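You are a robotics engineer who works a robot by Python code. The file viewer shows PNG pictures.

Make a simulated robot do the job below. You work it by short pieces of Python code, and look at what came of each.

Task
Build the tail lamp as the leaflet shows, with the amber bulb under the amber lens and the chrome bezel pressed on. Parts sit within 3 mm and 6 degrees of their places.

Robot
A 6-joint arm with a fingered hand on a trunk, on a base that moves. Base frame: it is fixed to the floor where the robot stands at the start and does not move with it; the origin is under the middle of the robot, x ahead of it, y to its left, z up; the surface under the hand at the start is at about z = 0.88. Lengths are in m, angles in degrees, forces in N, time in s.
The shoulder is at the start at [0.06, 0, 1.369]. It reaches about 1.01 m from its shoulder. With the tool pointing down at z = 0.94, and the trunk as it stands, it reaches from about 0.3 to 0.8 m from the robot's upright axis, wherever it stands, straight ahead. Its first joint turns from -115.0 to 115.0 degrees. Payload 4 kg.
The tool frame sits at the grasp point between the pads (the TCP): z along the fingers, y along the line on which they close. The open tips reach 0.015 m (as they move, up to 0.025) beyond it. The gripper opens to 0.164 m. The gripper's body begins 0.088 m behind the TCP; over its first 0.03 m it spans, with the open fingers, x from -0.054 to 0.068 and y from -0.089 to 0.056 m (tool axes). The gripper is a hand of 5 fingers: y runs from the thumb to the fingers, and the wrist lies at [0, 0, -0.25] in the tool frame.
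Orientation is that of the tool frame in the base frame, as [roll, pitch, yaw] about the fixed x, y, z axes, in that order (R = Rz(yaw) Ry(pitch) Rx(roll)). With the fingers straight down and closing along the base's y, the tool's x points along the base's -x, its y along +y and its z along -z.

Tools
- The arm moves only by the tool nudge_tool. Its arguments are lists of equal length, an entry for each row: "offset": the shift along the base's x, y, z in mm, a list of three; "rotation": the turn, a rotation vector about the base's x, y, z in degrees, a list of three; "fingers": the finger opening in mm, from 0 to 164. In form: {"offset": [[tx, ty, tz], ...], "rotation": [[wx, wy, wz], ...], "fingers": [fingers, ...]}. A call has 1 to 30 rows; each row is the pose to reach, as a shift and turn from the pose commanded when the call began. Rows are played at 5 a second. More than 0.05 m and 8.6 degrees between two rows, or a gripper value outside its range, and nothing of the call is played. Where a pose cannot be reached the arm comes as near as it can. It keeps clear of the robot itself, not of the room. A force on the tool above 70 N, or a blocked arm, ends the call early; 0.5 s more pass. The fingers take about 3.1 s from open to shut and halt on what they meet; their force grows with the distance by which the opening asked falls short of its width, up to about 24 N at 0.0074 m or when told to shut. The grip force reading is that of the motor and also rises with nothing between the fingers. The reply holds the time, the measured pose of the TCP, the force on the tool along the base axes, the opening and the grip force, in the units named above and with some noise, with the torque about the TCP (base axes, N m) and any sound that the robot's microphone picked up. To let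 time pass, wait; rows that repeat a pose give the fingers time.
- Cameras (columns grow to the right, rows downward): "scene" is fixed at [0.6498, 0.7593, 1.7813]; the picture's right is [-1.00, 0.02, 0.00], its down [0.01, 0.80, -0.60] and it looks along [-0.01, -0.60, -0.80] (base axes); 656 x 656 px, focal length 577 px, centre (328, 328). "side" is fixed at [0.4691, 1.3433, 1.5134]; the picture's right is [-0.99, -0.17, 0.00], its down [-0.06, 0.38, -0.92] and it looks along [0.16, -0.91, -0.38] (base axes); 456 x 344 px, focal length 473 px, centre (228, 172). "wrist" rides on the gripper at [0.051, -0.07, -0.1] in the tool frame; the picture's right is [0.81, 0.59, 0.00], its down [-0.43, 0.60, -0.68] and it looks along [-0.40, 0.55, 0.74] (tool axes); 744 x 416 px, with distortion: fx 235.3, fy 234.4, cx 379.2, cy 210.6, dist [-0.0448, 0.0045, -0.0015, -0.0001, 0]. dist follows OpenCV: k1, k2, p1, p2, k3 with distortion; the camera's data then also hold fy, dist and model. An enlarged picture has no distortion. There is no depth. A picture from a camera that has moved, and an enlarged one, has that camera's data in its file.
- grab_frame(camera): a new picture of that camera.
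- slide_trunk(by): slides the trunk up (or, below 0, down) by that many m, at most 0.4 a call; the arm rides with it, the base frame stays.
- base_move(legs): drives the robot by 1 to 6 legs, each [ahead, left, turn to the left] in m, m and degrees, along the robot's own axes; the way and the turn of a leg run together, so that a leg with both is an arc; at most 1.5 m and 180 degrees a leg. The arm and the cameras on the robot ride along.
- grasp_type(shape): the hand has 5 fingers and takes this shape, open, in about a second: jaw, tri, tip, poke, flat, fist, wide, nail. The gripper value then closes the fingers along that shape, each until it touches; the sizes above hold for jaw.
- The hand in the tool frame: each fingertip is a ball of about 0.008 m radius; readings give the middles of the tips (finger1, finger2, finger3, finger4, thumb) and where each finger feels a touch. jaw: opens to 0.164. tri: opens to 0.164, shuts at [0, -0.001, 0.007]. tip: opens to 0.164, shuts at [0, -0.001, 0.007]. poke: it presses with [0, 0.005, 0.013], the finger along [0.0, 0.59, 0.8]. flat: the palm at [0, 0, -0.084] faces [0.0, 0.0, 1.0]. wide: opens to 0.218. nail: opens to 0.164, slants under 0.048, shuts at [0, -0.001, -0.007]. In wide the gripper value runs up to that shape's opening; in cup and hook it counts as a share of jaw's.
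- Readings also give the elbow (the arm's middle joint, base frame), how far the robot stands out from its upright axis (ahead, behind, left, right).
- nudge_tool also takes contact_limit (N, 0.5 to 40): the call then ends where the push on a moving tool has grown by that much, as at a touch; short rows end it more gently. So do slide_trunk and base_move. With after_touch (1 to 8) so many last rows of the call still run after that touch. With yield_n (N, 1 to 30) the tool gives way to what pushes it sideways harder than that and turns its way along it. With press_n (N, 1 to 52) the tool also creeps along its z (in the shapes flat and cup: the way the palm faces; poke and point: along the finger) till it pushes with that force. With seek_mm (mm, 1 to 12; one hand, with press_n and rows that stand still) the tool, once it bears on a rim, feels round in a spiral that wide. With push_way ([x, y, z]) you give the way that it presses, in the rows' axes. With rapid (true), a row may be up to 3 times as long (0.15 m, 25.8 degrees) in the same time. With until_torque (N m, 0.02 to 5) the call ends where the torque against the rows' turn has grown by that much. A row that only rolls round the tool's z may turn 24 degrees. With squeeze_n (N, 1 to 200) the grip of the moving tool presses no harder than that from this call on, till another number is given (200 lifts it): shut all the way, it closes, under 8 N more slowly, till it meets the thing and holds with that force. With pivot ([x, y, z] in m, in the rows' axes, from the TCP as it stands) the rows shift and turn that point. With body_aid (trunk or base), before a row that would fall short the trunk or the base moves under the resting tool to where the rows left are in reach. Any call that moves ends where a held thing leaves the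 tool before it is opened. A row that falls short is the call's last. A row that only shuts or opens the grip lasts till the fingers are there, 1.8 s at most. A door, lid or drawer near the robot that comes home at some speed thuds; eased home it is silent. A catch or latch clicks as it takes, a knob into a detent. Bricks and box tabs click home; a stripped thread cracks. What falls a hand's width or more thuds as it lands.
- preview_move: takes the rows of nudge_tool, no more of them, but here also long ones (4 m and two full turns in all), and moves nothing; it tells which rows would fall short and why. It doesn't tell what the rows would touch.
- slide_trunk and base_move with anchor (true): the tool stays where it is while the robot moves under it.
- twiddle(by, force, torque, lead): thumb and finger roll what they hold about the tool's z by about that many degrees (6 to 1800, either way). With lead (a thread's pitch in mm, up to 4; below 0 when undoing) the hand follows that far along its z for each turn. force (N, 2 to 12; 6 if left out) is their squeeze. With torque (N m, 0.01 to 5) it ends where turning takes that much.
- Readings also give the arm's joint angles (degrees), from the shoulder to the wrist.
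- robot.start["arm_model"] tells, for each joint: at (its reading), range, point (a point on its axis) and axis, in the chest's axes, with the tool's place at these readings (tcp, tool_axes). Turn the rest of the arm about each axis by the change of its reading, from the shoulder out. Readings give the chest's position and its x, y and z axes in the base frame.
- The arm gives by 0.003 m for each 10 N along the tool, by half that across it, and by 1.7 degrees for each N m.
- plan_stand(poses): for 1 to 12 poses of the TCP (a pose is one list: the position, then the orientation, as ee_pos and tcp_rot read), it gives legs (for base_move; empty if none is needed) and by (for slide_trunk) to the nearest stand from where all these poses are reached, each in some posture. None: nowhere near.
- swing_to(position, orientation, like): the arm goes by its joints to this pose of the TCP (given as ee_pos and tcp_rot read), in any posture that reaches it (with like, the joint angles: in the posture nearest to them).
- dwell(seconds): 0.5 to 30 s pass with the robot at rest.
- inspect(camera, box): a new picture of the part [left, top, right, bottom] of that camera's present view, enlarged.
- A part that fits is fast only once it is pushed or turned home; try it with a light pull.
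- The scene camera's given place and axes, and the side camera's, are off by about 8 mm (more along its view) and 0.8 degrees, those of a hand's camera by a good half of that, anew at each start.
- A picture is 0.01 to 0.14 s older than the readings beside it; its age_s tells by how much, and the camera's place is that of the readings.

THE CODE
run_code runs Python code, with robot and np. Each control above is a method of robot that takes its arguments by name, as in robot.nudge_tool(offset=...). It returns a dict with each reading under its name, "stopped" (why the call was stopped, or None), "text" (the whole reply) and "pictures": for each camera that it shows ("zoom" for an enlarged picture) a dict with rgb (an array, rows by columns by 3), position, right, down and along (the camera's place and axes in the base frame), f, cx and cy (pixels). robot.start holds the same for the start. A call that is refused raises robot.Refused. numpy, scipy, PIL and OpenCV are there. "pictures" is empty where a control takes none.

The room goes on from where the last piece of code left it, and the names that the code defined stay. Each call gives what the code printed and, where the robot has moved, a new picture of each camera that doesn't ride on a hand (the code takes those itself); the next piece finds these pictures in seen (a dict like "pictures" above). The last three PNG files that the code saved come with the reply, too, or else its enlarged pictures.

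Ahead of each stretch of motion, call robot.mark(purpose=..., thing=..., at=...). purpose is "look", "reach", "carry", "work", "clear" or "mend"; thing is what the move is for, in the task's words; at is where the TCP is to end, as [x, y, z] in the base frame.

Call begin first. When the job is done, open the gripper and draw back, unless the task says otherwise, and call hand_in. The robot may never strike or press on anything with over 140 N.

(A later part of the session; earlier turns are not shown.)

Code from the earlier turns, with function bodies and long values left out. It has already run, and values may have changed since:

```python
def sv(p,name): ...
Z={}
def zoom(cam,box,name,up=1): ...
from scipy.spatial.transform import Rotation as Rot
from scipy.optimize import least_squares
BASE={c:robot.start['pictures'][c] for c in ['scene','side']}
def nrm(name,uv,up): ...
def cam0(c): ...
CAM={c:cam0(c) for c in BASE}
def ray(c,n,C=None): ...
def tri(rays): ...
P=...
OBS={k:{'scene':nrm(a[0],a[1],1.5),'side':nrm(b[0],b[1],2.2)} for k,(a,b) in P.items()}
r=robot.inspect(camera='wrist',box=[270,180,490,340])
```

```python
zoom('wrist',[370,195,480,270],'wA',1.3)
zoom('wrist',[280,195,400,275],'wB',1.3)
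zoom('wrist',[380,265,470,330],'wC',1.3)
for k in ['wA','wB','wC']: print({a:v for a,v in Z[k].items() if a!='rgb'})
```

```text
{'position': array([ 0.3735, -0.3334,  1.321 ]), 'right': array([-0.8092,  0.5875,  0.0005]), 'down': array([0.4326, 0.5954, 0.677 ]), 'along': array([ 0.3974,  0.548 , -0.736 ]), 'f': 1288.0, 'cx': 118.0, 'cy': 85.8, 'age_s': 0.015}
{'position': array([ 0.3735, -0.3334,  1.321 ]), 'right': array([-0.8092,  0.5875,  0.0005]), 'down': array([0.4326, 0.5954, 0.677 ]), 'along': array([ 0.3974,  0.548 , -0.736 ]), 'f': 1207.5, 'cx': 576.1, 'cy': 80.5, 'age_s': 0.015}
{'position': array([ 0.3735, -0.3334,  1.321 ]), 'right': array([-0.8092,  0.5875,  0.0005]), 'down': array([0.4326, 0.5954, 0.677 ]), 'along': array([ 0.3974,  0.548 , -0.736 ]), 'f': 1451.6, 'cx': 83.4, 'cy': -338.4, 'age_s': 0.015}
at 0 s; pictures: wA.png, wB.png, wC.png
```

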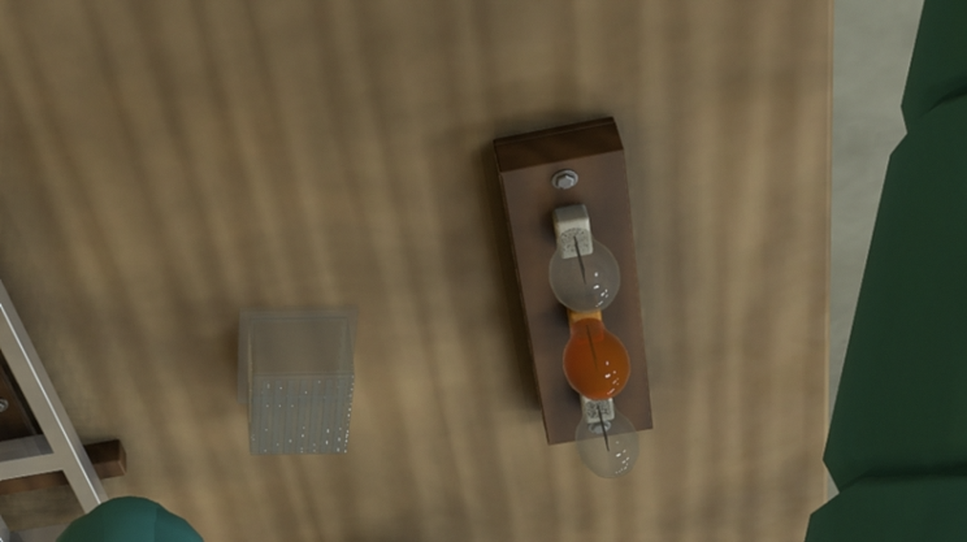

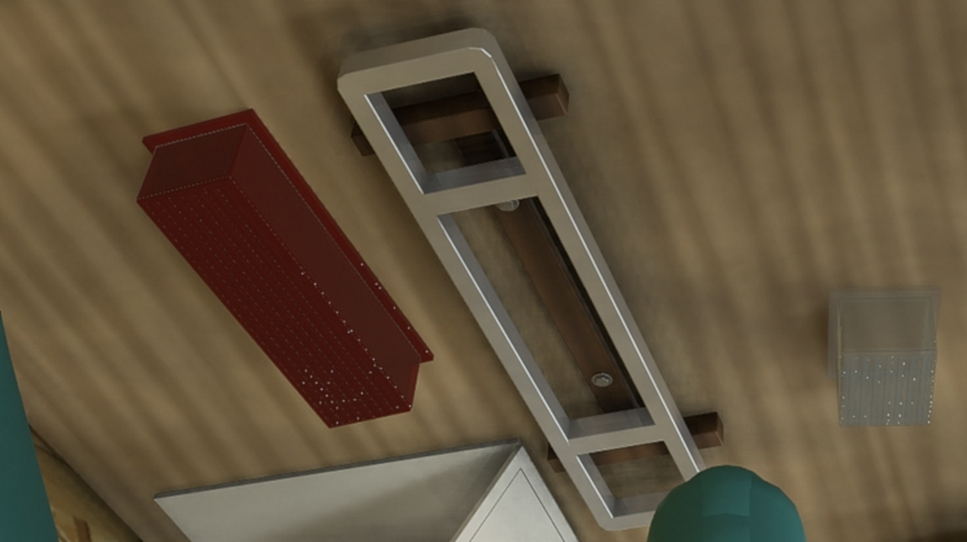

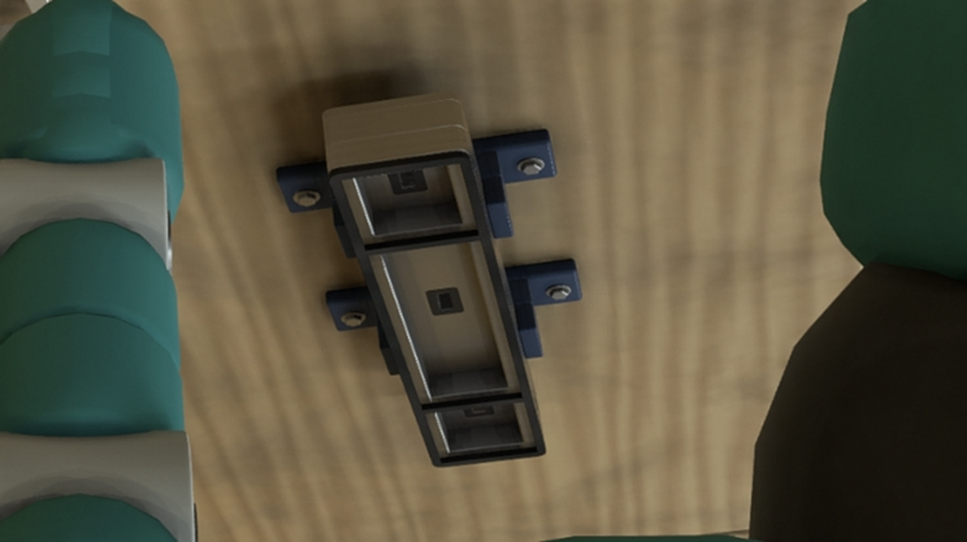

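```python
UP={}
for k in ['housing','bulbs','lens','bezel','hand0']: UP[k]=1.5
for k in ['s_housing','s_bulbs','s_lens','s_hand0']: UP[k]=2.2
for k in ['wA','wB','wC']: UP[k]=1.3
def camname(name):
    p=Z[name]
    for c in BASE:
        if np.linalg.norm(np.array(p['position'])-BASE[c]['position'])<1e-3: return c
    return 'wrist'
def nomcam(p):
    R=np.array([p['right'],p['down'],p['along']]).T
    u,_,vt=np.linalg.svd(R); return np.array(p['position']),u@vt
COR={'scene':np.zeros(6),'side':np.zeros(6),'wrist':np.zeros(6)}
_nc={}
def camof(name,cor=None):
    cor=cor or COR
    key=(name,id(Z[name]))
    if key not in _nc: _nc[key]=(camname(name),)+nomcam(Z[name])
    c,o,R=_nc[key]; x=cor[c]
    return o+R@x[:3], R@Rot.from_rotvec(x[3:]).as_matrix()
def proj(name,X,cor=None):
    o,R=camof(name,cor); p=Z[name]; q=(np.asarray(X)-o)@R
    return np.stack([q[...,0]/q[...,2]*p['f']+p['cx'],q[...,1]/q[...,2]*p['f']+p['cy']],-1)*UP[name]
def rayz(name,uv):
    o,R=camof(name); n=nrm(name,uv,UP[name]); d=R@np.array([n[0],n[1],1]); return o,d/np.linalg.norm(d)
def onz(name,uv,z):
    o,d=rayz(name,uv); return o+d*(z-o[2])/d[2]
def triz(*obs): return tri([rayz(n,uv) for n,uv in obs])
PT={k:list(v) for k,v in P.items()}
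add={'b1':('wA',(607,445)),'b2':('wA',(597,365)),'b3':('wA',(585,275)),'bd1':('wA',(548,444)),'bd2':('wA',(652,429)),'bd3':('wA',(623,149)),
'c1':('wA',(250,453)),'c4':('wA',(347,452)),'c2':('wA',(252,376)),'c3':('wA',(354,374)),
'r1':('wB',(331,428)),'r4':('wB',(411,410)),'r2':('wB',(137,199)),'r3':('wB',(232,177)),
'z3':('wB',(364,95)),'z4':('wB',(475,72)),'z5':('wB',(437,215)),'z6':('wB',(575,455)),
'scrF+':('wC',(559,293)),'scrF-':('wC',(531,167)),'sockS':('wC',(444,301))}
for k,v in add.items(): PT[k].append(v)
PT['scrB-']=[('housing',(459,283)),('wC',(306,199))]
PT['scrB+']=[('housing',(301,619)),('wC',(353,320))]
PT['zs1']=[('bezel',(384,645)),('wB',(602,380))]
def pose(r): return np.array(r['ee_pos']),Rot.from_euler('xyz',r['tcp_rot'],degrees=True).as_matrix()
p0,R0=pose(robot.start)
ft=np.array([[0.086,-0.028,0.007],[0.053,0.073,0.007],[-0.053,0.073,0.007],[-0.086,-0.028,0.007],[0,-0.09,0.007]])
FT=p0+ft@R0.T
KNOWN=[('hand0',(843,385),FT[0],2),('hand0',(772,637),FT[1],2),('hand0',(263,643),FT[2],2),('hand0',(72,390),FT[3],2),
('s_hand0',(769,600),FT[0],2),('s_hand0',(674,663),FT[1],2),('s_hand0',(288,655),FT[2],2),('s_hand0',(186,587),FT[3],2),('s_hand0',(471,558),FT[4],2)]
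LEVEL=[['a1','a2','a3','a4','r1','r2','r3','r4','c1','c2','c3','c4'],['z1','z2','z3','z4','z5','z6'],['b1','b2','b3'],['bd1','bd2','bd3'],['scrF+','scrF-','scrB+','scrB-'],['sockT','sockS'],['h2','h3','h4','h5']]
ZK=[('bd2b',0.88,0.01)]
EXTRA=[]
def bundle(verbose=True):
    global COR,XP
    keys=list(PT); X0=np.array([triz(*PT[k])[0] for k in keys]); idx={k:i for i,k in enumerate(keys)}
    def un(x): return {'scene':x[:6],'side':x[6:12],'wrist':x[12:18]},x[18:].reshape(-1,3)
    def res(x):
        cor,X=un(x); out=[]
        for c,s in (('scene',1),('side',1),('wrist',0.6)):
            out+=list(cor[c][:3]/(np.array([.005,.005,.009])*s))+list(cor[c][3:]/(np.radians(.55)*s))
        cams={n:camof(n,cor) for n in UP if n in Z}
        def e(n,uv,Xw):
            o,R=cams[n]; q=(Xw-o)@R; return (q[:2]/q[2]-nrm(n,uv,UP[n]))*q[2]
        for k in keys:
            for n,uv in PT[k]: out+=list(e(n,uv,X[idx[k]])/0.0005)
        for n,uv,Xw,s in KNOWN: out+=list(e(n,uv,Xw)/(s*1e-3))
        for g in LEVEL:
            zz=np.array([X[idx[k],2] for k in g]); out+=list((zz-zz.mean())/0.0004)
        for k,z,s in ZK: out.append((X[idx[k],2]-z)/s)
        for f in EXTRA: out+=list(f(cor,X,idx))
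        return np.array(out)
    x0=np.concatenate([COR['scene'],COR['side'],COR['wrist'],X0.ravel()])
    s=least_squares(res,x0,loss='soft_l1',f_scale=2,x_scale=1e-3)
    COR,X=un(s.x); XP={k:X[idx[k]] for k in keys}
    cov=np.linalg.inv(s.jac.T@s.jac); sd=np.sqrt(np.diag(cov))
    print('cost',s.cost,len(s.fun))
    for c in COR: print(c,COR[c][:3]*1000,np.degrees(COR[c][3:]))
    if verbose:
        for k in keys: print(k,XP[k],'sd',(sd[18+3*idx[k]:21+3*idx[k]]*1000).round(1),[float(a) for a in triz(*PT[k])[1]])
        for n,uv,Xw,_ in KNOWN: print(n,(proj(n,Xw)-uv).round(1))
bundle()
```

```text
cost 28.87819982389358 265
scene [-0.7535 -1.4308  7.3599] [-1.3618 -0.3435 -0.3132]
side [-0.0868 -1.1442  4.1675] [ 0.2643 -0.0507  0.4002]
wrist [ 1.8096  0.8044 -0.7873] [-0.0507  0.4321  0.217 ]
scrF+ [0.7115 0.5211 0.8875] sd [2.4 3.5 2.3] [0.19, 0.24, 0.08]
scrF- [0.6674 0.4054 0.8875] sd [2.1 3.1 2.2] [0.11, 0.1, 0.07]
sockT [0.779  0.5533 0.9135] sd [2.6 3.6 2.2] [0.12, 0.12]
sockS [0.7376 0.4449 0.9136] sd [2.3 3.3 2.2] [0.18, 0.18, 0.06]
b1 [0.5448 0.2213 0.9231] sd [1.6 2.6 1.9] [0.28, 0.3, 0.13]
b2 [0.5261 0.1728 0.9232] sd [1.5 2.5 1.9] [0.36, 0.51, 0.35]
b3 [0.5073 0.1241 0.9229] sd [1.4 2.4 1.9] [0.37, 0.44, 0.34]
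bscr [0.5532 0.2436 0.8974] sd [1.7 2.8 2.2] [0.07, 0.07]
bd1 [0.5768 0.2442 0.8954] sd [1.7 2.7 2. ] [0.21, 0.22, 0.05]
bd2 [0.5361 0.2594 0.8959] sd [1.7 2.7 2. ] [0.12, 0.24, 0.15]
bd3 [0.4755 0.1016 0.8957] sd [1.4 2.4 2. ] [0.16, 0.16, 0.08]
bd2b [0.5358 0.2591 0.8781] sd [1.7 2.8 2.3] [0.05, 0.05]
c1 [0.6718 0.1571 0.9096] sd [1.7 2.6 2. ] [0.21, 0.39, 0.31]
c2 [0.6425 0.1149 0.9099] sd [1.6 2.5 2. ] [0.32, 0.3, 0.52]
c3 [0.6101 0.1374 0.9099] sd [1.6 2.5 2. ] [0.36, 0.38, 0.15]
c4 [0.6394 0.1799 0.9098] sd [1.7 2.6 2. ] [0.44, 0.33, 0.29]
a1 [ 0.8726 -0.2457  0.91  ] sd [2.3 3.4 2. ] [0.16, 0.16]
a2 [ 0.8334 -0.2789  0.91  ] sd [2.1 3.4 2. ] [0.17, 0.17]
a3 [ 0.8077 -0.2487  0.9097] sd [2.  3.2 2. ] [0.07, 0.07]
a4 [ 0.8475 -0.2157  0.9096] sd [2.2 3.3 2. ] [0.05, 0.05]
r1 [0.8526 0.0256 0.9098] sd [2.2 2.8 2. ] [0.15, 0.16, 0.13]
r2 [ 0.8057 -0.1194  0.9099] sd [2.  2.8 2. ] [0.37, 0.39, 0.23]
r3 [ 0.7682 -0.1066  0.9101] sd [1.9 2.7 2. ] [0.49, 0.2, 0.55]
r4 [0.8148 0.0367 0.91  ] sd [2.1 2.8 2. ] [0.52, 0.31, 0.27]
z1 [0.8079 0.1647 0.9007] sd [2.2 2.9 2.1] [0.0, 0.0]
z2 [0.7679 0.1794 0.9007] sd [2.1 2.8 2.1] [0.1, 0.1]
z3 [ 0.7054 -0.1019  0.9008] sd [1.6 2.6 2. ] [0.29, 0.72, 0.5]
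z4 [ 0.666  -0.0863  0.9008] sd [1.5 2.6 2. ] [0.16, 0.11, 0.06]
z5 [ 0.729  -0.0397  0.9006] sd [1.7 2.6 2. ] [0.12, 0.2, 0.14]
z6 [0.7888 0.1147 0.9006] sd [2.1 2.8 2.1] [0.22, 0.16, 0.21]
h1 [0.7326 0.3599 0.924 ] sd [2.2 3.2 2.3] [1.05, 1.05]
h2 [0.705  0.3058 0.9244] sd [2.  3.  2.2] [0.01, 0.01]
h3 [0.8059 0.5699 0.9243] sd [2.7 3.7 2.2] [0.11, 0.11]
h4 [0.788  0.5238 0.9245] sd [2.6 3.6 2.2] [0.36, 0.36]
h5 [0.7283 0.3693 0.9245] sd [2.2 3.1 2.2] [0.12, 0.12]
scrB- [0.7631 0.3691 0.8875] sd [2.3 3.2 2.2] [0.13, 0.13]
scrB+ [0.8072 0.4847 0.8876] sd [2.6 3.5 2.3] [0.09, 0.09]
zs1 [0.7581 0.0948 0.8843] sd [2.  2.7 2.2] [0.18, 0.18]
hand0 [-4.2  1.9]
hand0 [-4.7  0.3]
hand0 [ 7.7 -1.7]
hand0 [5.7 2.9]
s_hand0 [-3.3 -0.7]
s_hand0 [-4.   0.1]
s_hand0 [ 3.9 -1. ]
s_hand0 [ 1.7 -0.5]
s_hand0 [ 0.1 -1.8]
at 0 s; pictures: none, as the robot has not moved
```

```python
Z['scene0']=BASE['scene']; UP['scene0']=1; Z['side0']=BASE['side']; UP['side0']=1
for n,uv in [('front edge seam',(485,238)),('front edge',(363,655)),('back seam',(232,175)),('back',(178,243)),('leaf lower R',(236,330)),('leaf lower L',(110,540))]:
    print(n,onz('scene0',uv,0.878))
print('leaf top R',triz(('scene0',(131,208)),('side0',(136.5,112))))
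print('base ctr',onz('scene0',(547,440),0.3))
zoom('side',[230,170,456,344],'s_legs',2.2); UP['s_legs']=2.2
zoom('scene',[150,130,290,270],'wall',1.5); UP['wall']=1.5
def Ryaw(a): # tool pointing down, tool y at heading a (deg)
    return Rot.from_euler('z',a-90,degrees=True).as_matrix()@np.diag([-1.,1,-1])
def eul(R): return list(Rot.from_matrix(R).as_euler('xyz',degrees=True))
poses=[[0.507,0.124,0.93]+eul(Ryaw(-21)),[0.507,0.124,1.0]+eul(Ryaw(-21)),[0.779,0.553,0.945]+eul(Ryaw(-21)),[0.779,0.553,1.02]+eul(Ryaw(-21)),[0.84,-0.247,0.90]+eul(Ryaw(-50)),[0.84,-0.247,0.98]+eul(Ryaw(-50))]
print(robot.plan_stand(poses=poses))
print(robot.plan_stand(poses=poses[:4]))
```

```text
front edge seam [ 0.3048 -0.1305  0.878 ]
front edge [0.6033 0.6557 0.878 ]
back seam [ 0.8702 -0.3441  0.878 ]
back [ 0.9665 -0.1224  0.878 ]
leaf lower R [0.8224 0.109  0.878 ]
leaf lower L [0.9806 0.4995 0.878 ]
leaf top R (array([0.9537, 0.0723, 1.1556]), [np.float64(0.66), np.float64(0.66)])
base ctr [0.0412 0.077  0.3   ]
{'stopped': None, 'text': 'legs: None\nby: None', 'legs': None, 'by': None, 'pictures': {}}
{'stopped': None, 'text': 'legs: [[0.225, 0.375, 0.0]]\nby: 0.0', 'legs': [[0.225, 0.375, 0.0]], 'by': 0.0, 'pictures': {}}
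at 0 s; pictures: scene, side, s_legs.png, wall.png
```

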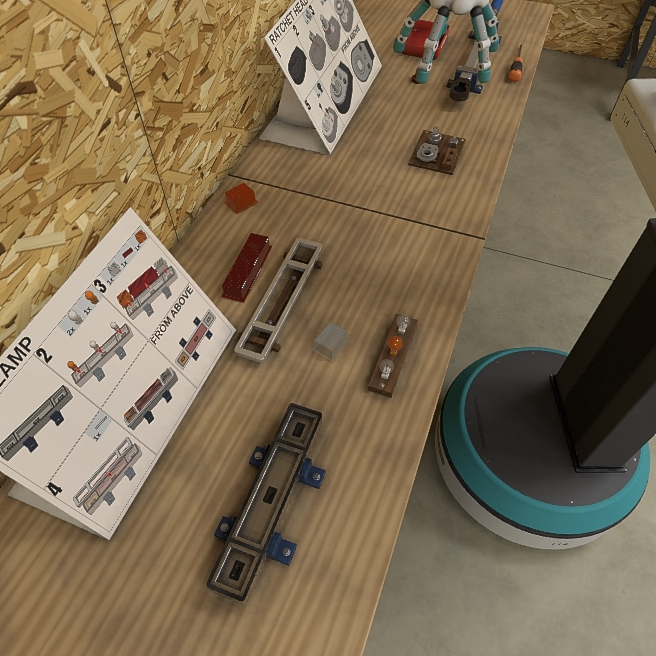

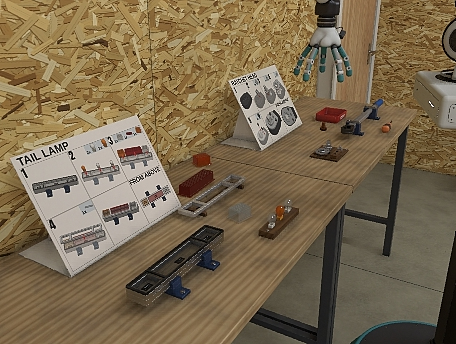

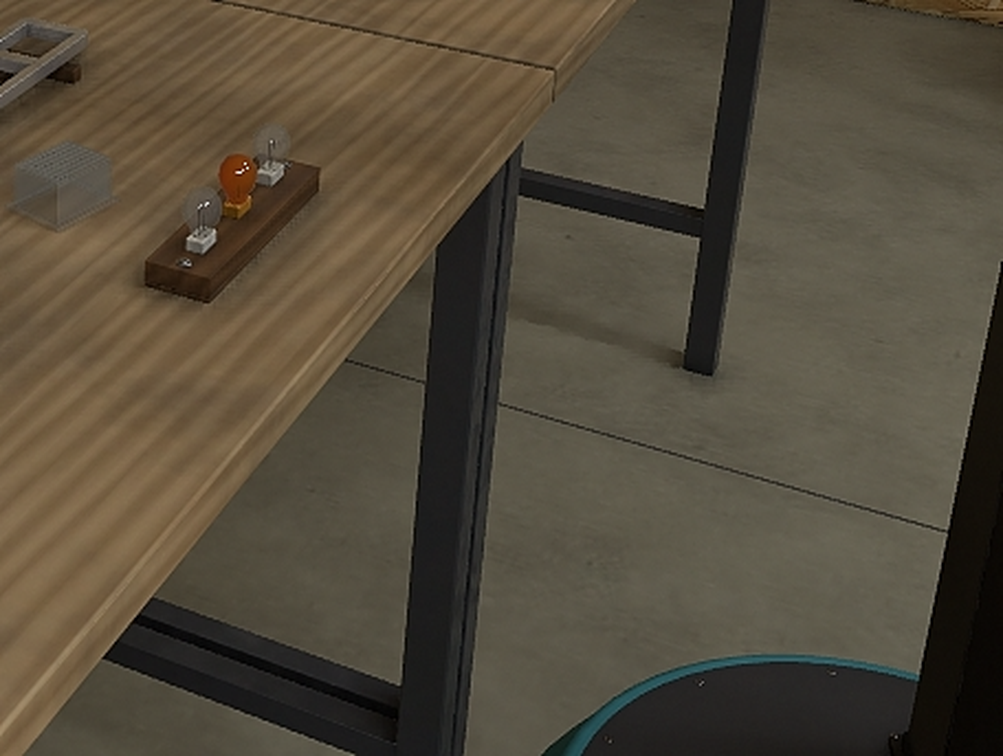

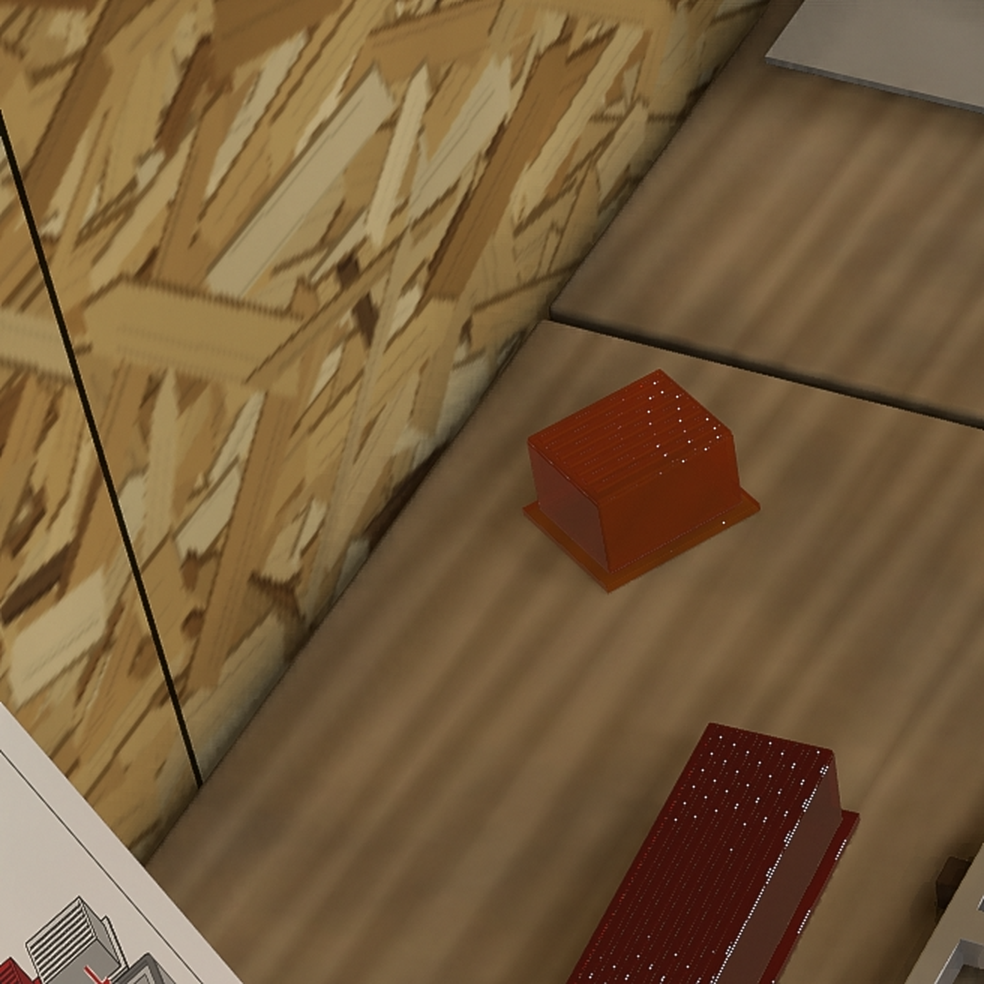

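```python
U=np.array([np.cos(np.radians(69.1)),np.sin(np.radians(69.1)),0]); N=np.array([U[1],-U[0],0]); K=np.array([0,0,1.])
def nu(X): X=np.asarray(X); return np.array([X@N,X@U,X[2]])
def show(r):
    print(r['text'])
robot.mark(purpose='reach',thing='clear bulb',at=[0.60,0.12,1.22])
r=robot.base_move(legs=[[0.17,0.385,0]]); show(r)
r=robot.grasp_type(shape='tri'); show(r)
```

```text
t: 2.4
ee_pos: [0.5956, 0.1235, 1.2207]
tcp_rot: [-179.9, -0.2, 180.0]
wrist_force: [1.5, 1.3, -0.1]
ft_torque: [-0.01, 0.03, 0.01]
width: 0.1639
grasp_force: 0.0
shape: jaw
fingertips: [[0.0848, -0.0272, 0.0068], [0.0531, 0.0732, 0.007], [-0.0538, 0.0732, 0.0076], [-0.0852, -0.028, 0.0064], [0.0004, -0.0902, 0.0079]]
joint angles: [36.1, 12.7, 0.0, 117.8, 0.0, 49.6, -126.0]
elbow: [0.3248, 0.315, 1.7045]
trunk travel left (down, up): [-0.897, 0.093]
robot x, y, heading: [0.1728, 0.3825, 0.1]
stands out: [0.521, 0.308, 0.309, 0.36]
chest position: [0.1736, 0.3867, 1.3681]
chest axes: [[1.0, -0.0001, -0.0019], [0.0001, 1.0, -0.0025], [0.0019, 0.0025, 1.0]]
t: 3.3
ee_pos: [0.5945, 0.1207, 1.2206]
tcp_rot: [-180.0, -0.1, 180.0]
wrist_force: [0.4, 0.2, -0.5]
ft_torque: [0.0, 0.04, 0.01]
width: 0.1639
grasp_force: 0.0
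shape: tri
fingertips: [[0.1102, -0.0358, -0.0084], [0.0531, 0.0732, 0.007], [-0.0538, 0.0732, 0.0076], [-0.1099, -0.0365, -0.008], [0.0004, -0.0902, 0.0079]]
joint angles: [35.9, 12.7, 0.0, 117.7, 0.0, 49.6, -125.8]
elbow: [0.3215, 0.3132, 1.7052]
trunk travel left (down, up): [-0.897, 0.093]
robot x, y, heading: [0.1711, 0.3862, -0.1]
stands out: [0.547, 0.308, 0.308, 0.362]
chest position: [0.1727, 0.3827, 1.3681]
chest axes: [[1.0, -0.0001, -0.0008], [0.0001, 1.0, 0.0001], [0.0008, -0.0001, 1.0]]
at 3 s; pictures: scene, side
```

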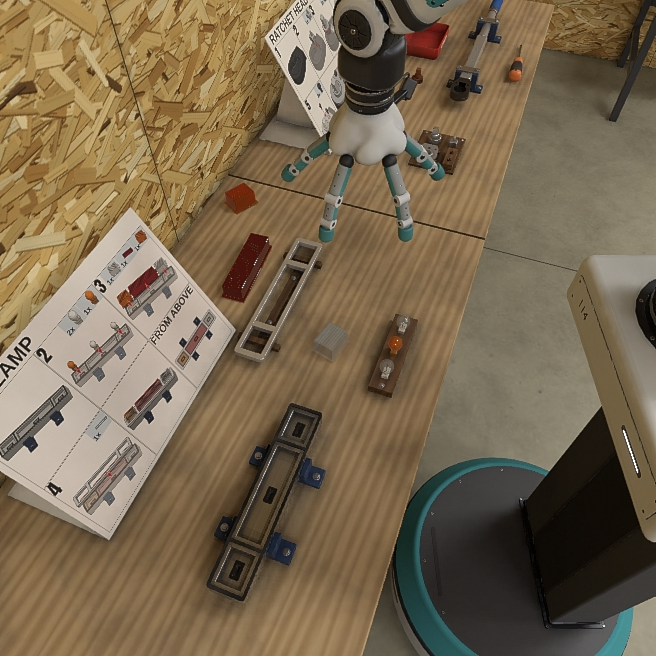

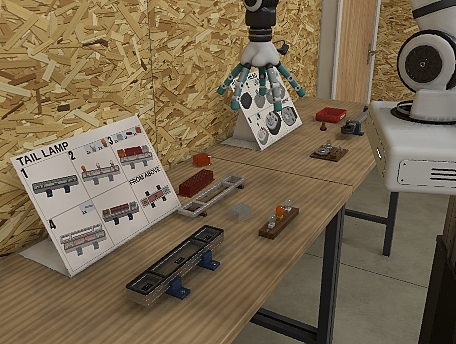

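```python
def readings(n=8):
    ps=[];Rs=[];last=None
    for i in range(n):
        r=robot.grab_frame(camera='side'); last=r
        if 'ee_pos' not in r: return r
        p,R=pose(r); ps.append(p); Rs.append(R)
    return np.array(ps),Rot.from_matrix(np.array(Rs))
out=readings(4)
print(out if not isinstance(out,dict) else out['text'])
def zm(cam,box,name,up=None):
    up=up or {'scene':1.5,'side':2.2,'wrist':1.4}[cam]
    UP[name]=up; return zoom(cam,[int(round(b)) for b in box],name,up)
r=robot.grab_frame(camera='wrist'); sv(r['pictures']['wrist'],'w1.png'); print({k:v for k,v in r['pictures']['wrist'].items() if k!='rgb'})
zm('scene',[275,95,455,275],'hand1'); zm('side',[205,35,320,122],'s_hand1')
```

```text
taken
{'position': array([0.5443, 0.0494, 1.3219]), 'right': array([-0.8085,  0.5885,  0.0023]), 'down': array([0.435 , 0.5949, 0.6759]), 'along': array([ 0.3963,  0.5475, -0.737 ]), 'f': 235.3, 'cx': 379.2, 'cy': 210.6, 'fy': 234.4, 'dist': array([-0.0448,  0.0045, -0.0015, -0.0001,  0.    ]), 'model': 'radial', 'age_s': 0.037}
at 3 s; pictures: w1.png, hand1.png, s_hand1.png
```

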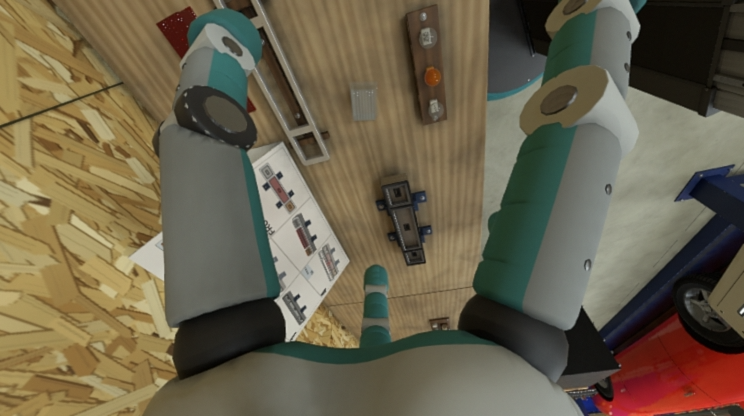

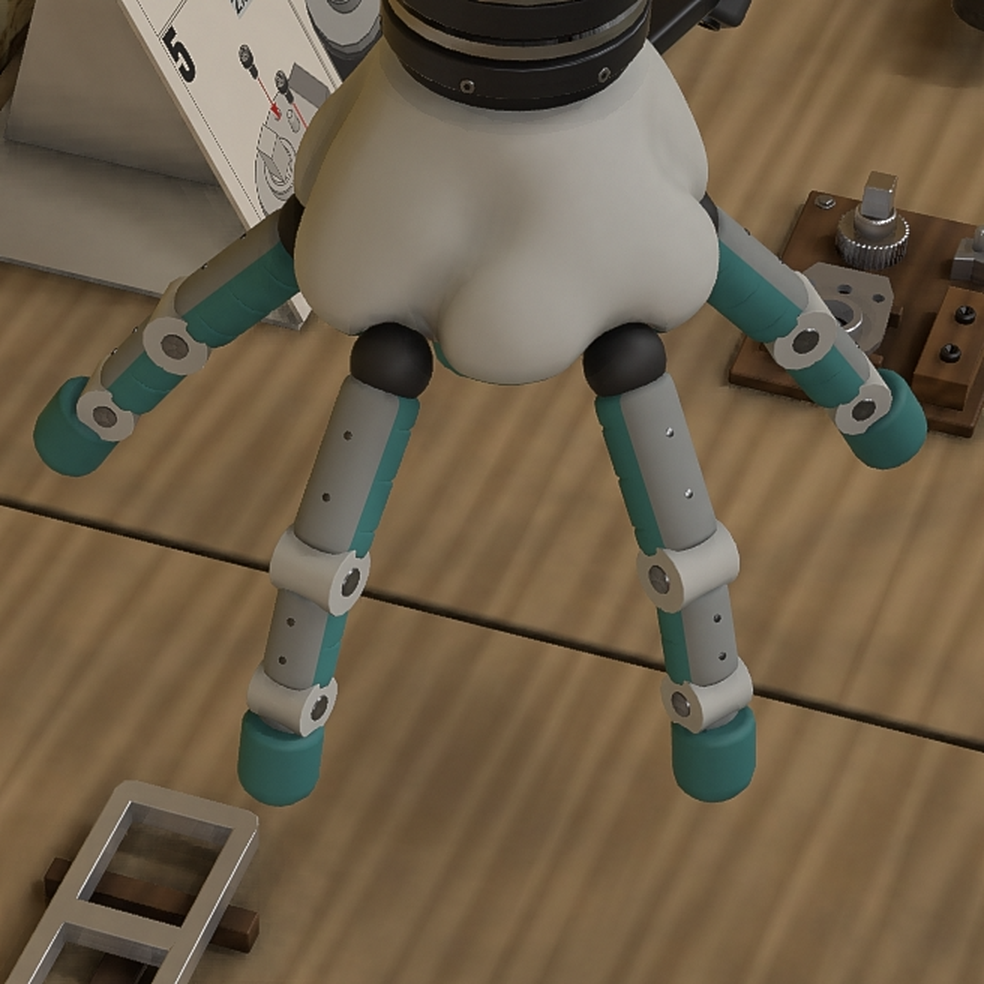

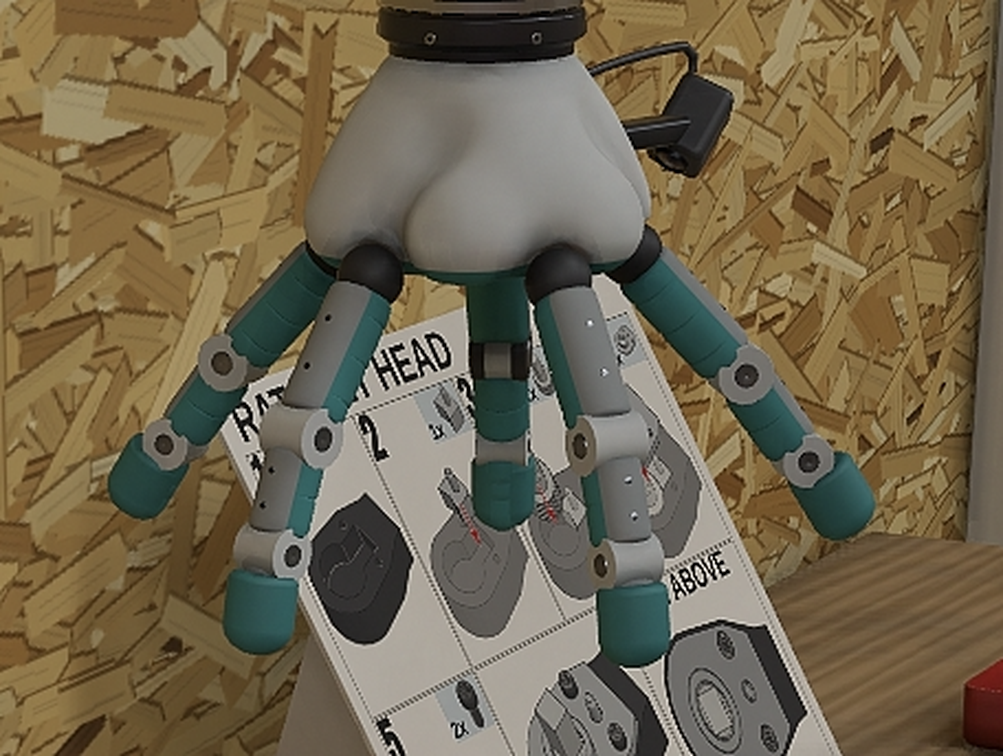

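```python
r1=r
zm('wrist',[335,0,500,130],'wD'); zm('wrist',[350,165,460,275],'wE'); zm('wrist',[235,60,385,175],'wF')
for k in ['wD','wE','wF']: print({a:v for a,v in Z[k].items() if a!='rgb'})
```

```text
{'position': array([0.5443, 0.0494, 1.3219]), 'right': array([-0.8085,  0.5885,  0.0023]), 'down': array([0.435 , 0.5949, 0.6759]), 'along': array([ 0.3963,  0.5475, -0.737 ]), 'f': 704.2, 'cx': 251.3, 'cy': 660.2, 'age_s': 0.037}
{'position': array([0.5443, 0.0494, 1.3219]), 'right': array([-0.8085,  0.5885,  0.0023]), 'down': array([0.435 , 0.5949, 0.6759]), 'along': array([ 0.3963,  0.5475, -0.737 ]), 'f': 881.1, 'cx': 274.1, 'cy': 172.0, 'age_s': 0.037}
{'position': array([0.5443, 0.0494, 1.3219]), 'right': array([-0.8085,  0.5885,  0.0023]), 'down': array([0.435 , 0.5949, 0.6759]), 'along': array([ 0.3963,  0.5475, -0.737 ]), 'f': 816.2, 'cx': 620.0, 'cy': 540.7, 'age_s': 0.037}
at 3 s; pictures: wD.png, wE.png, wF.png
```

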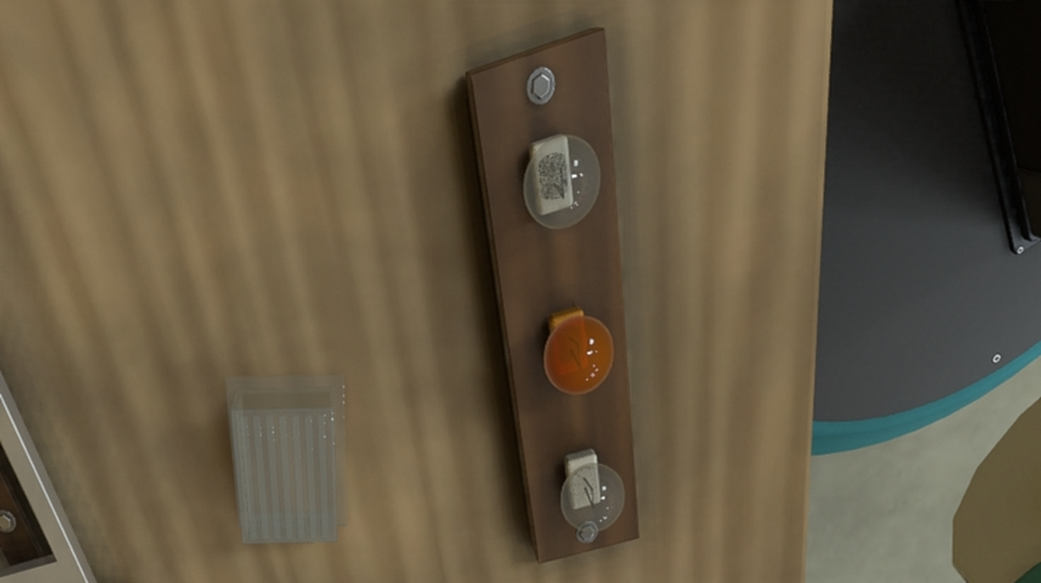

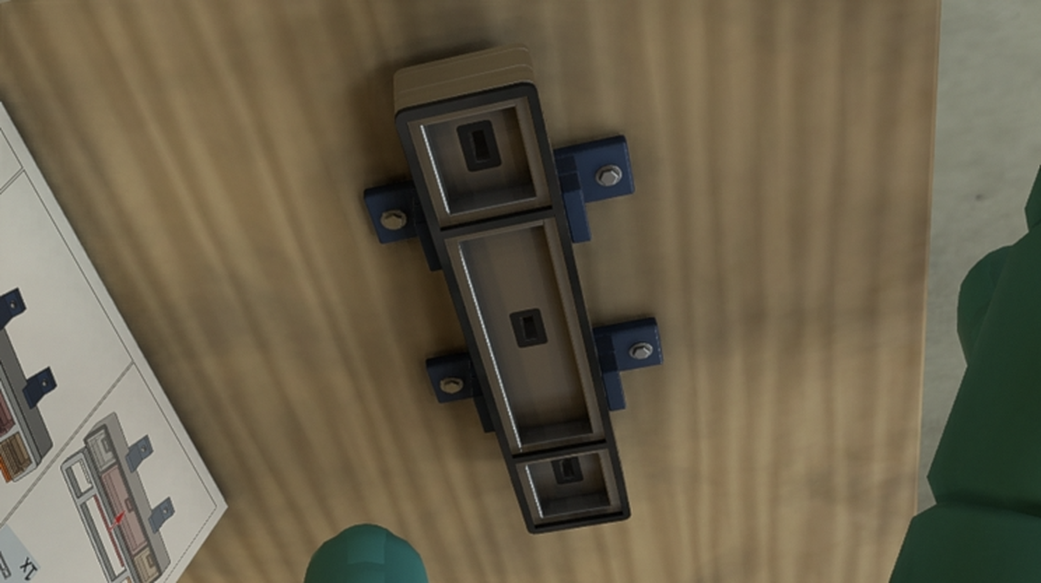

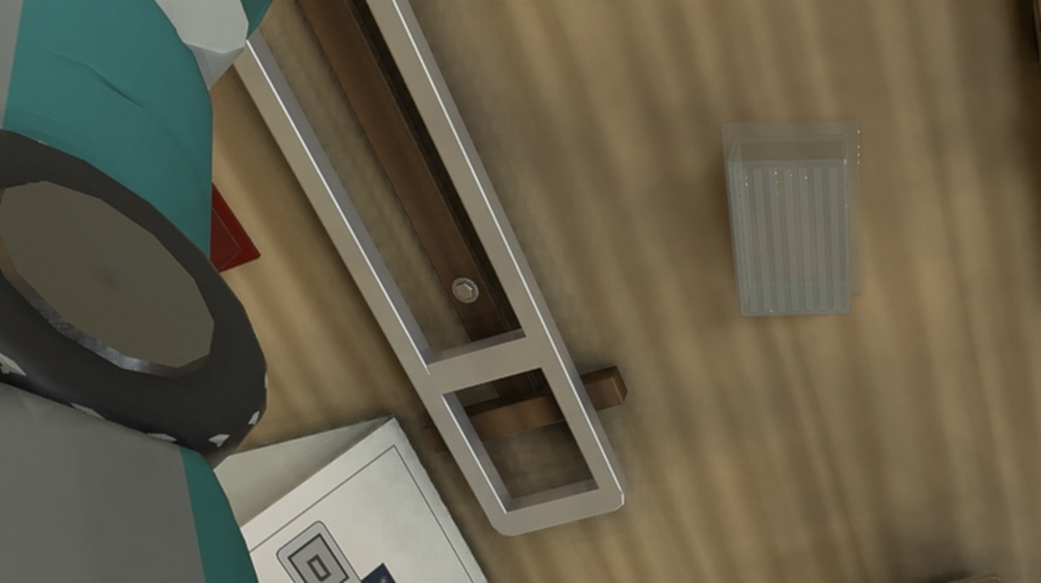

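```python
STN={}  # station corrections keyed by nominal camera position
def stkey(name): return tuple(np.round(Z[name]['position'],4))
# nominal wrist camera in tool frame
_o,_R=nomcam(Z['wA']); 
CAMT_R=R0.T@_R; CAMT_p=R0.T@(_o-p0); print(CAMT_p,CAMT_R.T)
def camof(name,cor=None,stn=None):
    cor=cor or COR; stn=STN if stn is None else stn
    key=(name,id(Z[name]))
    if key not in _nc: _nc[key]=(camname(name),)+nomcam(Z[name])+(stkey(name),)
    if len(_nc[key])==3: _nc[key]=_nc[key]+(stkey(name),)
    c,o,R,sk=_nc[key]; x=cor[c]
    o,R=o+R@x[:3], R@Rot.from_rotvec(x[3:]).as_matrix()
    if c=='wrist' and sk in stn:
        s=stn[sk]; o=o+s[:3]; R=Rot.from_rotvec(s[3:]).as_matrix()@R
    return o,R
def toolof(name,stn=None):
    stn=STN if stn is None else stn
    o,R=nomcam(Z[name]); sk=stkey(name)
    if sk in stn: s=stn[sk]; o=o+s[:3]; R=Rot.from_rotvec(s[3:]).as_matrix()@R
    Rt=R@CAMT_R.T; return o-Rt@CAMT_p,Rt
add={'b1':('wD',(593,497)),'b2':('wD',(579,355)),'b3':('wD',(562,182)),'bd1':('wD',(539,562)),'bd2':('wD',(638,537)),'bd3':('wD',(604,30)),'bscr':('wD',(588,533)),
'c1':('wF',(742,316)),'c4':('wF',(850,314)),'z1':('wF',(506,513)),'z2':('wF',(599,488)),'z6':('wF',(441,394)),'zs1':('wF',(465,290)),
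'scrF+':('wE',(641,352)),'scrF-':('wE',(609,176)),'scrB-':('wE',(394,220)),'scrB+':('wE',(452,386)),'sockS':('wE',(528.5,328)),'h2':('wE',(422,125)),'h5':('wE',(459,242))}
for k,v in add.items(): PT[k].append(v)
PT['sockB']=[('housing',(650,164)),('wE',(479,146))]; LEVEL[5].append('sockB')
PT.pop('h1')
# hand points: (picture, uv, station picture)
HP={
'f3a':[('hand0',(388,186),'wA'),('s_hand0',(365,343),'wA'),('hand1',(348,435),'wD'),('s_hand1',(327,317),'wD')],
'f3b':[('hand0',(358,265),'wA'),('s_hand0',(344,390),'wA'),('hand1',(326,497),'wD'),('s_hand1',(306,364),'wD')],
'f3d':[('hand0',(289,482),'wA'),('s_hand0',(299,532),'wA'),('hand1',(282,660),'wD'),('s_hand1',(264,504),'wD')],
'f2a':[('hand0',(757,183),'wA'),('s_hand0',(635,347),'wA'),('hand1',(670,432),'wD'),('s_hand1',(591,323),'wD')],
'f2b':[('hand0',(775,261),'wA'),('s_hand0',(650,396),'wA'),('hand1',(689,494),'wD'),('s_hand1',(604,372),'wD')],
'f2d':[('hand0',(798,477),'wA'),('s_hand0',(680,540),'wA'),('hand1',(722,656),'wD'),('s_hand1',(634,517),'wD')],
}
KN=[] # (picture, uv, tool point, station picture, sd mm)
def outw(t,d=0.002): t=np.array(t,float); t[:2]*=1+d/np.linalg.norm(t[:2]); return t
for n,uv,Xw,s in KNOWN: KN.append((n,uv,outw(R0.T@(Xw-p0)),'wA',2))
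for n,uv,i in [('hand1',(713,765),1),('hand1',(279,768),2),('s_hand1',(633,637),1),('s_hand1',(258,624),2),('s_hand1',(503,502),4)]: KN.append((n,uv,outw(ft[i]),'wD',2))
WT=[] # wrist picture, uv, tool point, sd
def bundle(verbose=True):
    global COR,XP,STN,XH
    keys=list(PT); X0=np.array([triz(*PT[k])[0] for k in keys]); idx={k:i for i,k in enumerate(keys)}
    names=set(n for k in keys for n,_ in PT[k])|set(a for v in HP.values() for o in v for a in (o[0],o[2]))|set(a for o in KN for a in (o[0],o[3]))|set(o[0] for o in WT)
    sts=sorted(set(stkey(n) for n in names if camname(n)=='wrist')); ns=len(sts)
    hk=list(HP); H0=[]
    for k in hk:
        rs=[]
        for n,uv,s in HP[k]:
            o,d=rayz(n,uv); pt,Rt=toolof(s); rs.append((Rt.T@(o-pt),Rt.T@d))
        H0.append(tri(rs)[0])
    NR={(n,tuple(uv)):nrm(n,uv,UP[n]) for n,uv in [o for k in keys for o in PT[k]]+[o[:2] for v in HP.values() for o in v]+[o[:2] for o in KN]+[o[:2] for o in WT]}
    b=18+6*ns; c_=b+3*len(hk)
    def un(x): return {'scene':x[:6],'side':x[6:12],'wrist':x[12:18]},{s:x[18+6*i:24+6*i] for i,s in enumerate(sts)},x[b:c_].reshape(-1,3),x[c_:].reshape(-1,3)
    stp=set(o[2] for v in HP.values() for o in v)|set(o[3] for o in KN)|set(o[0] for o in WT)
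    def res(x):
        cor,stn,H,X=un(x); out=[]
        for c,s in (('scene',1),('side',1),('wrist',0.6)):
            out+=list(cor[c][:3]/(np.array([.005,.005,.009])*s))+list(cor[c][3:]/(np.radians(.55)*s))
        for s in sts: out+=list(stn[s][:3]/0.0005)+list(stn[s][3:]/np.radians(0.09))
        cams={n:camof(n,cor,stn) for n in names}; tl={n:toolof(n,stn) for n in stp}
        def e(n,uv,Xw):
            o,R=cams[n]; q=(Xw-o)@R; return (q[:2]/q[2]-NR[(n,tuple(uv))])*q[2]
        for k in keys:
            for n,uv in PT[k]: out+=list(e(n,uv,X[idx[k]])/0.0003)
        for i,k in enumerate(hk):
            for n,uv,s in HP[k]: out+=list(e(n,uv,tl[s][0]+tl[s][1]@H[i])/0.0003)
        for n,uv,t,s,sd in KN: out+=list(e(n,uv,tl[s][0]+tl[s][1]@t)/(sd*1e-3))
        for n,uv,t,sd in WT: out+=list(e(n,uv,tl[n][0]+tl[n][1]@np.array(t))/(sd*1e-3))
        for g in LEVEL:
            zz=np.array([X[idx[k],2] for k in g]); out+=list((zz-zz.mean())/0.0003)
        for k,z,s in ZK: out.append((X[idx[k],2]-z)/s)
        for a,b2 in (('f3a','f2a'),('f3b','f2b'),('f3d','f2d')):
            out+=list((H[hk.index(a)]*[-1,1,1]-H[hk.index(b2)])/0.0012)
        for f in EXTRA: out+=list(f(cor,X,idx))
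        return np.array(out)
    x0=np.concatenate([COR['scene'],COR['side'],COR['wrist']]+[STN.get(s,np.zeros(6)) for s in sts]+[np.ravel(H0),X0.ravel()])
    s=least_squares(res,x0,loss='soft_l1',f_scale=2,x_scale=1e-3,max_nfev=15)
    COR,STN,H,X=un(s.x); XP={k:X[idx[k]] for k in keys}; XH=dict(zip(hk,H))
    cov=np.linalg.inv(s.jac.T@s.jac); sd=np.sqrt(np.diag(cov))
    print('cost',s.cost,len(s.fun))
    for i,c in enumerate(COR): print(c,(COR[c][:3]*1000).round(2),np.degrees(COR[c][3:]).round(2),'sd',(sd[6*i:6*i+3]*1000).round(1),np.degrees(sd[6*i+3:6*i+6]).round(2))
    for k in STN: print('st',np.array(k),(STN[k][:3]*1000).round(2),np.degrees(STN[k][3:]).round(2))
    for k in keys:
        if verbose is True or (verbose and k in verbose): print(k,XP[k],nu(XP[k])[:2],'sd',(sd[c_+3*idx[k]:c_+3+3*idx[k]]*1000).round(1),[float(a) for a in triz(*PT[k])[1]])
    if verbose is True: print(XH)
import time; t=time.time(); bundle(); print(time.time()-t)
```

```text
[ 0.0506 -0.0708 -0.1009] [[ 0.8092  0.5875  0.0009]
 [-0.4315  0.5954 -0.6777]
 [-0.3987  0.548   0.7353]]
cost 69.13074462726658 385
scene [0.66 0.16 5.14] [-1.33 -0.43 -0.26] sd [1.4 1.5 2.3] [0.07 0.07 0.08]
side [-0.28 -0.93  1.94] [ 0.27 -0.07  0.44] sd [2.  1.2 3.1] [0.04 0.08 0.07]
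wrist [ 1.77  2.02 -0.9 ] [-0.05  0.46  0.2 ] sd [1.2 1.6 0.8] [0.09 0.11 0.1 ]
st [ 0.3735 -0.3334  1.321 ] [-0.08 -0.    0.16] [ 0.01  0.04 -0.01]
st [0.5443 0.0494 1.3219] [ 0.08  0.02 -0.15] [ 0.01 -0.03  0.02]
scrF+ [0.712  0.523  0.8879] [0.4786 0.7425] sd [1.1 2.  1.2] [0.18, 0.31, 0.11, 0.39]
scrF- [0.6677 0.4073 0.8879] [0.4785 0.6187] sd [1.  1.9 1.2] [0.16, 0.14, 0.1, 0.07]
sockT [0.7793 0.5553 0.9141] [0.5299 0.7967] sd [1.2 2.  1.2] [0.09, 0.09]
sockS [0.7379 0.4468 0.9141] [0.53   0.6806] sd [1.  1.9 1.2] [0.27, 0.21, 0.15, 0.09]
b1 [0.5449 0.2228 0.9234] [0.4296 0.4026] sd [0.8 1.8 1.1] [0.44, 0.31, 0.14, 0.44]
b2 [0.5262 0.1744 0.9234] [0.4294 0.3506] sd [0.7 1.7 1.1] [0.42, 0.55, 0.27, 0.14]
b3 [0.5076 0.1258 0.9232] [0.4293 0.2986] sd [0.7 1.7 1.1] [0.29, 0.47, 0.39, 0.11]
bscr [0.5534 0.2457 0.898 ] [0.4293 0.4269] sd [0.8 1.8 1.2] [0.16, 0.21, 0.19]
bd1 [0.5769 0.2458 0.8957] [0.4513 0.4354] sd [0.8 1.8 1.2] [0.13, 0.36, 0.14, 0.33]
bd2 [0.5363 0.2611 0.8962] [0.4079 0.4353] sd [0.8 1.8 1.2] [0.01, 0.19, 0.23, 0.21]
bd3 [0.4758 0.1035 0.896 ] [0.4076 0.2664] sd [0.7 1.7 1.1] [0.28, 0.1, 0.14, 0.27]
bd2b [0.5361 0.2609 0.8784] [0.4077 0.435 ] sd [0.8 1.8 1.3] [0.08, 0.08]
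c1 [0.6722 0.1587 0.9099] [0.5714 0.3881] sd [0.8 1.8 1.1] [0.32, 0.44, 0.23, 0.3]
c2 [0.6428 0.1164 0.9102] [0.559  0.3381] sd [0.7 1.8 1.1] [0.37, 0.27, 0.56]
c3 [0.6105 0.1389 0.9102] [0.5207 0.3476] sd [0.7 1.8 1.1] [0.38, 0.39, 0.15]
c4 [0.6399 0.1814 0.9101] [0.5331 0.3977] sd [0.8 1.8 1.1] [0.32, 0.35, 0.4, 0.43]
a1 [ 0.8733 -0.2451  0.9103] [0.9033 0.0826] sd [1.  2.1 1.2] [0.16, 0.16]
a2 [ 0.834  -0.2784  0.9103] [0.8785 0.0375] sd [1.  2.1 1.2] [0.18, 0.18]
a3 [ 0.8084 -0.2482  0.9099] [0.8437 0.0565] sd [1.  2.1 1.2] [0.06, 0.06]
a4 [ 0.8482 -0.2153  0.9098] [0.8692 0.1014] sd [1.  2.1 1.2] [0.05, 0.05]
r1 [0.8532 0.0268 0.9101] [0.7875 0.3294] sd [0.9 1.9 1.2] [0.16, 0.17, 0.08]
r2 [ 0.8063 -0.1184  0.9103] [0.7954 0.177 ] sd [0.9 1.9 1.2] [0.33, 0.33, 0.26]
r3 [ 0.7687 -0.1056  0.9104] [0.7558 0.1756] sd [0.8 1.8 1.2] [0.51, 0.13, 0.56]
r4 [0.8153 0.038  0.9104] [0.7481 0.3263] sd [0.9 1.8 1.2] [0.49, 0.31, 0.24]
z1 [0.8084 0.1663 0.9011] [0.6959 0.4437] sd [0.9 1.8 1.2] [0.1, 0.06, 0.05]
z2 [0.7684 0.1809 0.9011] [0.6534 0.4431] sd [0.9 1.8 1.2] [0.22, 0.06, 0.17]
z3 [ 0.7059 -0.1008  0.9011] [0.6954 0.1576] sd [0.8 1.8 1.2] [0.25, 0.72, 0.52]
z4 [ 0.6665 -0.0851  0.9011] [0.653  0.1582] sd [0.7 1.8 1.1] [0.19, 0.12, 0.08]
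z5 [ 0.7294 -0.0386  0.9009] [0.6952 0.2242] sd [0.8 1.8 1.2] [0.16, 0.22, 0.13]
z6 [0.7892 0.1159 0.9009] [0.6959 0.3898] sd [0.9 1.8 1.2] [0.28, 0.12, 0.22, 0.23]
h2 [0.7052 0.308  0.9252] [0.5489 0.5393] sd [0.9 1.8 1.2] [0.35, 0.28, 0.19]
h3 [0.8062 0.5719 0.925 ] [0.5491 0.8219] sd [1.2 2.1 1.2] [0.14, 0.14]
h4 [0.7883 0.5259 0.9252] [0.5488 0.7725] sd [1.1 2.  1.2] [0.33, 0.33]
h5 [0.7287 0.3711 0.9251] [0.5484 0.6066] sd [0.9 1.9 1.2] [0.28, 0.23, 0.16]
scrB- [0.7634 0.3708 0.8878] [0.5809 0.6187] sd [1.  1.9 1.2] [0.28, 0.07, 0.33]
scrB+ [0.8076 0.4866 0.8879] [0.5808 0.7427] sd [1.1 2.  1.2] [0.19, 0.04, 0.2]
zs1 [0.7585 0.0962 0.8846] [0.6743 0.3604] sd [0.8 1.8 1.2] [0.21, 0.19, 0.05]
sockB [0.6964 0.3386 0.9142] [0.5298 0.5648] sd [0.9 1.8 1.2] [0.12, 0.12]
{'f3a': array([-0.0374,  0.0507, -0.0774]), 'f3b': array([-0.0425,  0.0578, -0.0653]), 'f3d': array([-0.053 ,  0.072 , -0.0275]), 'f2a': array([ 0.0376,  0.0504, -0.0772]), 'f2b': array([ 0.0424,  0.0576, -0.0649]), 'f2d': array([ 0.0529,  0.0718, -0.0272])}
3.297478675842285
at 3 s; pictures: none, as the robot has not moved
```

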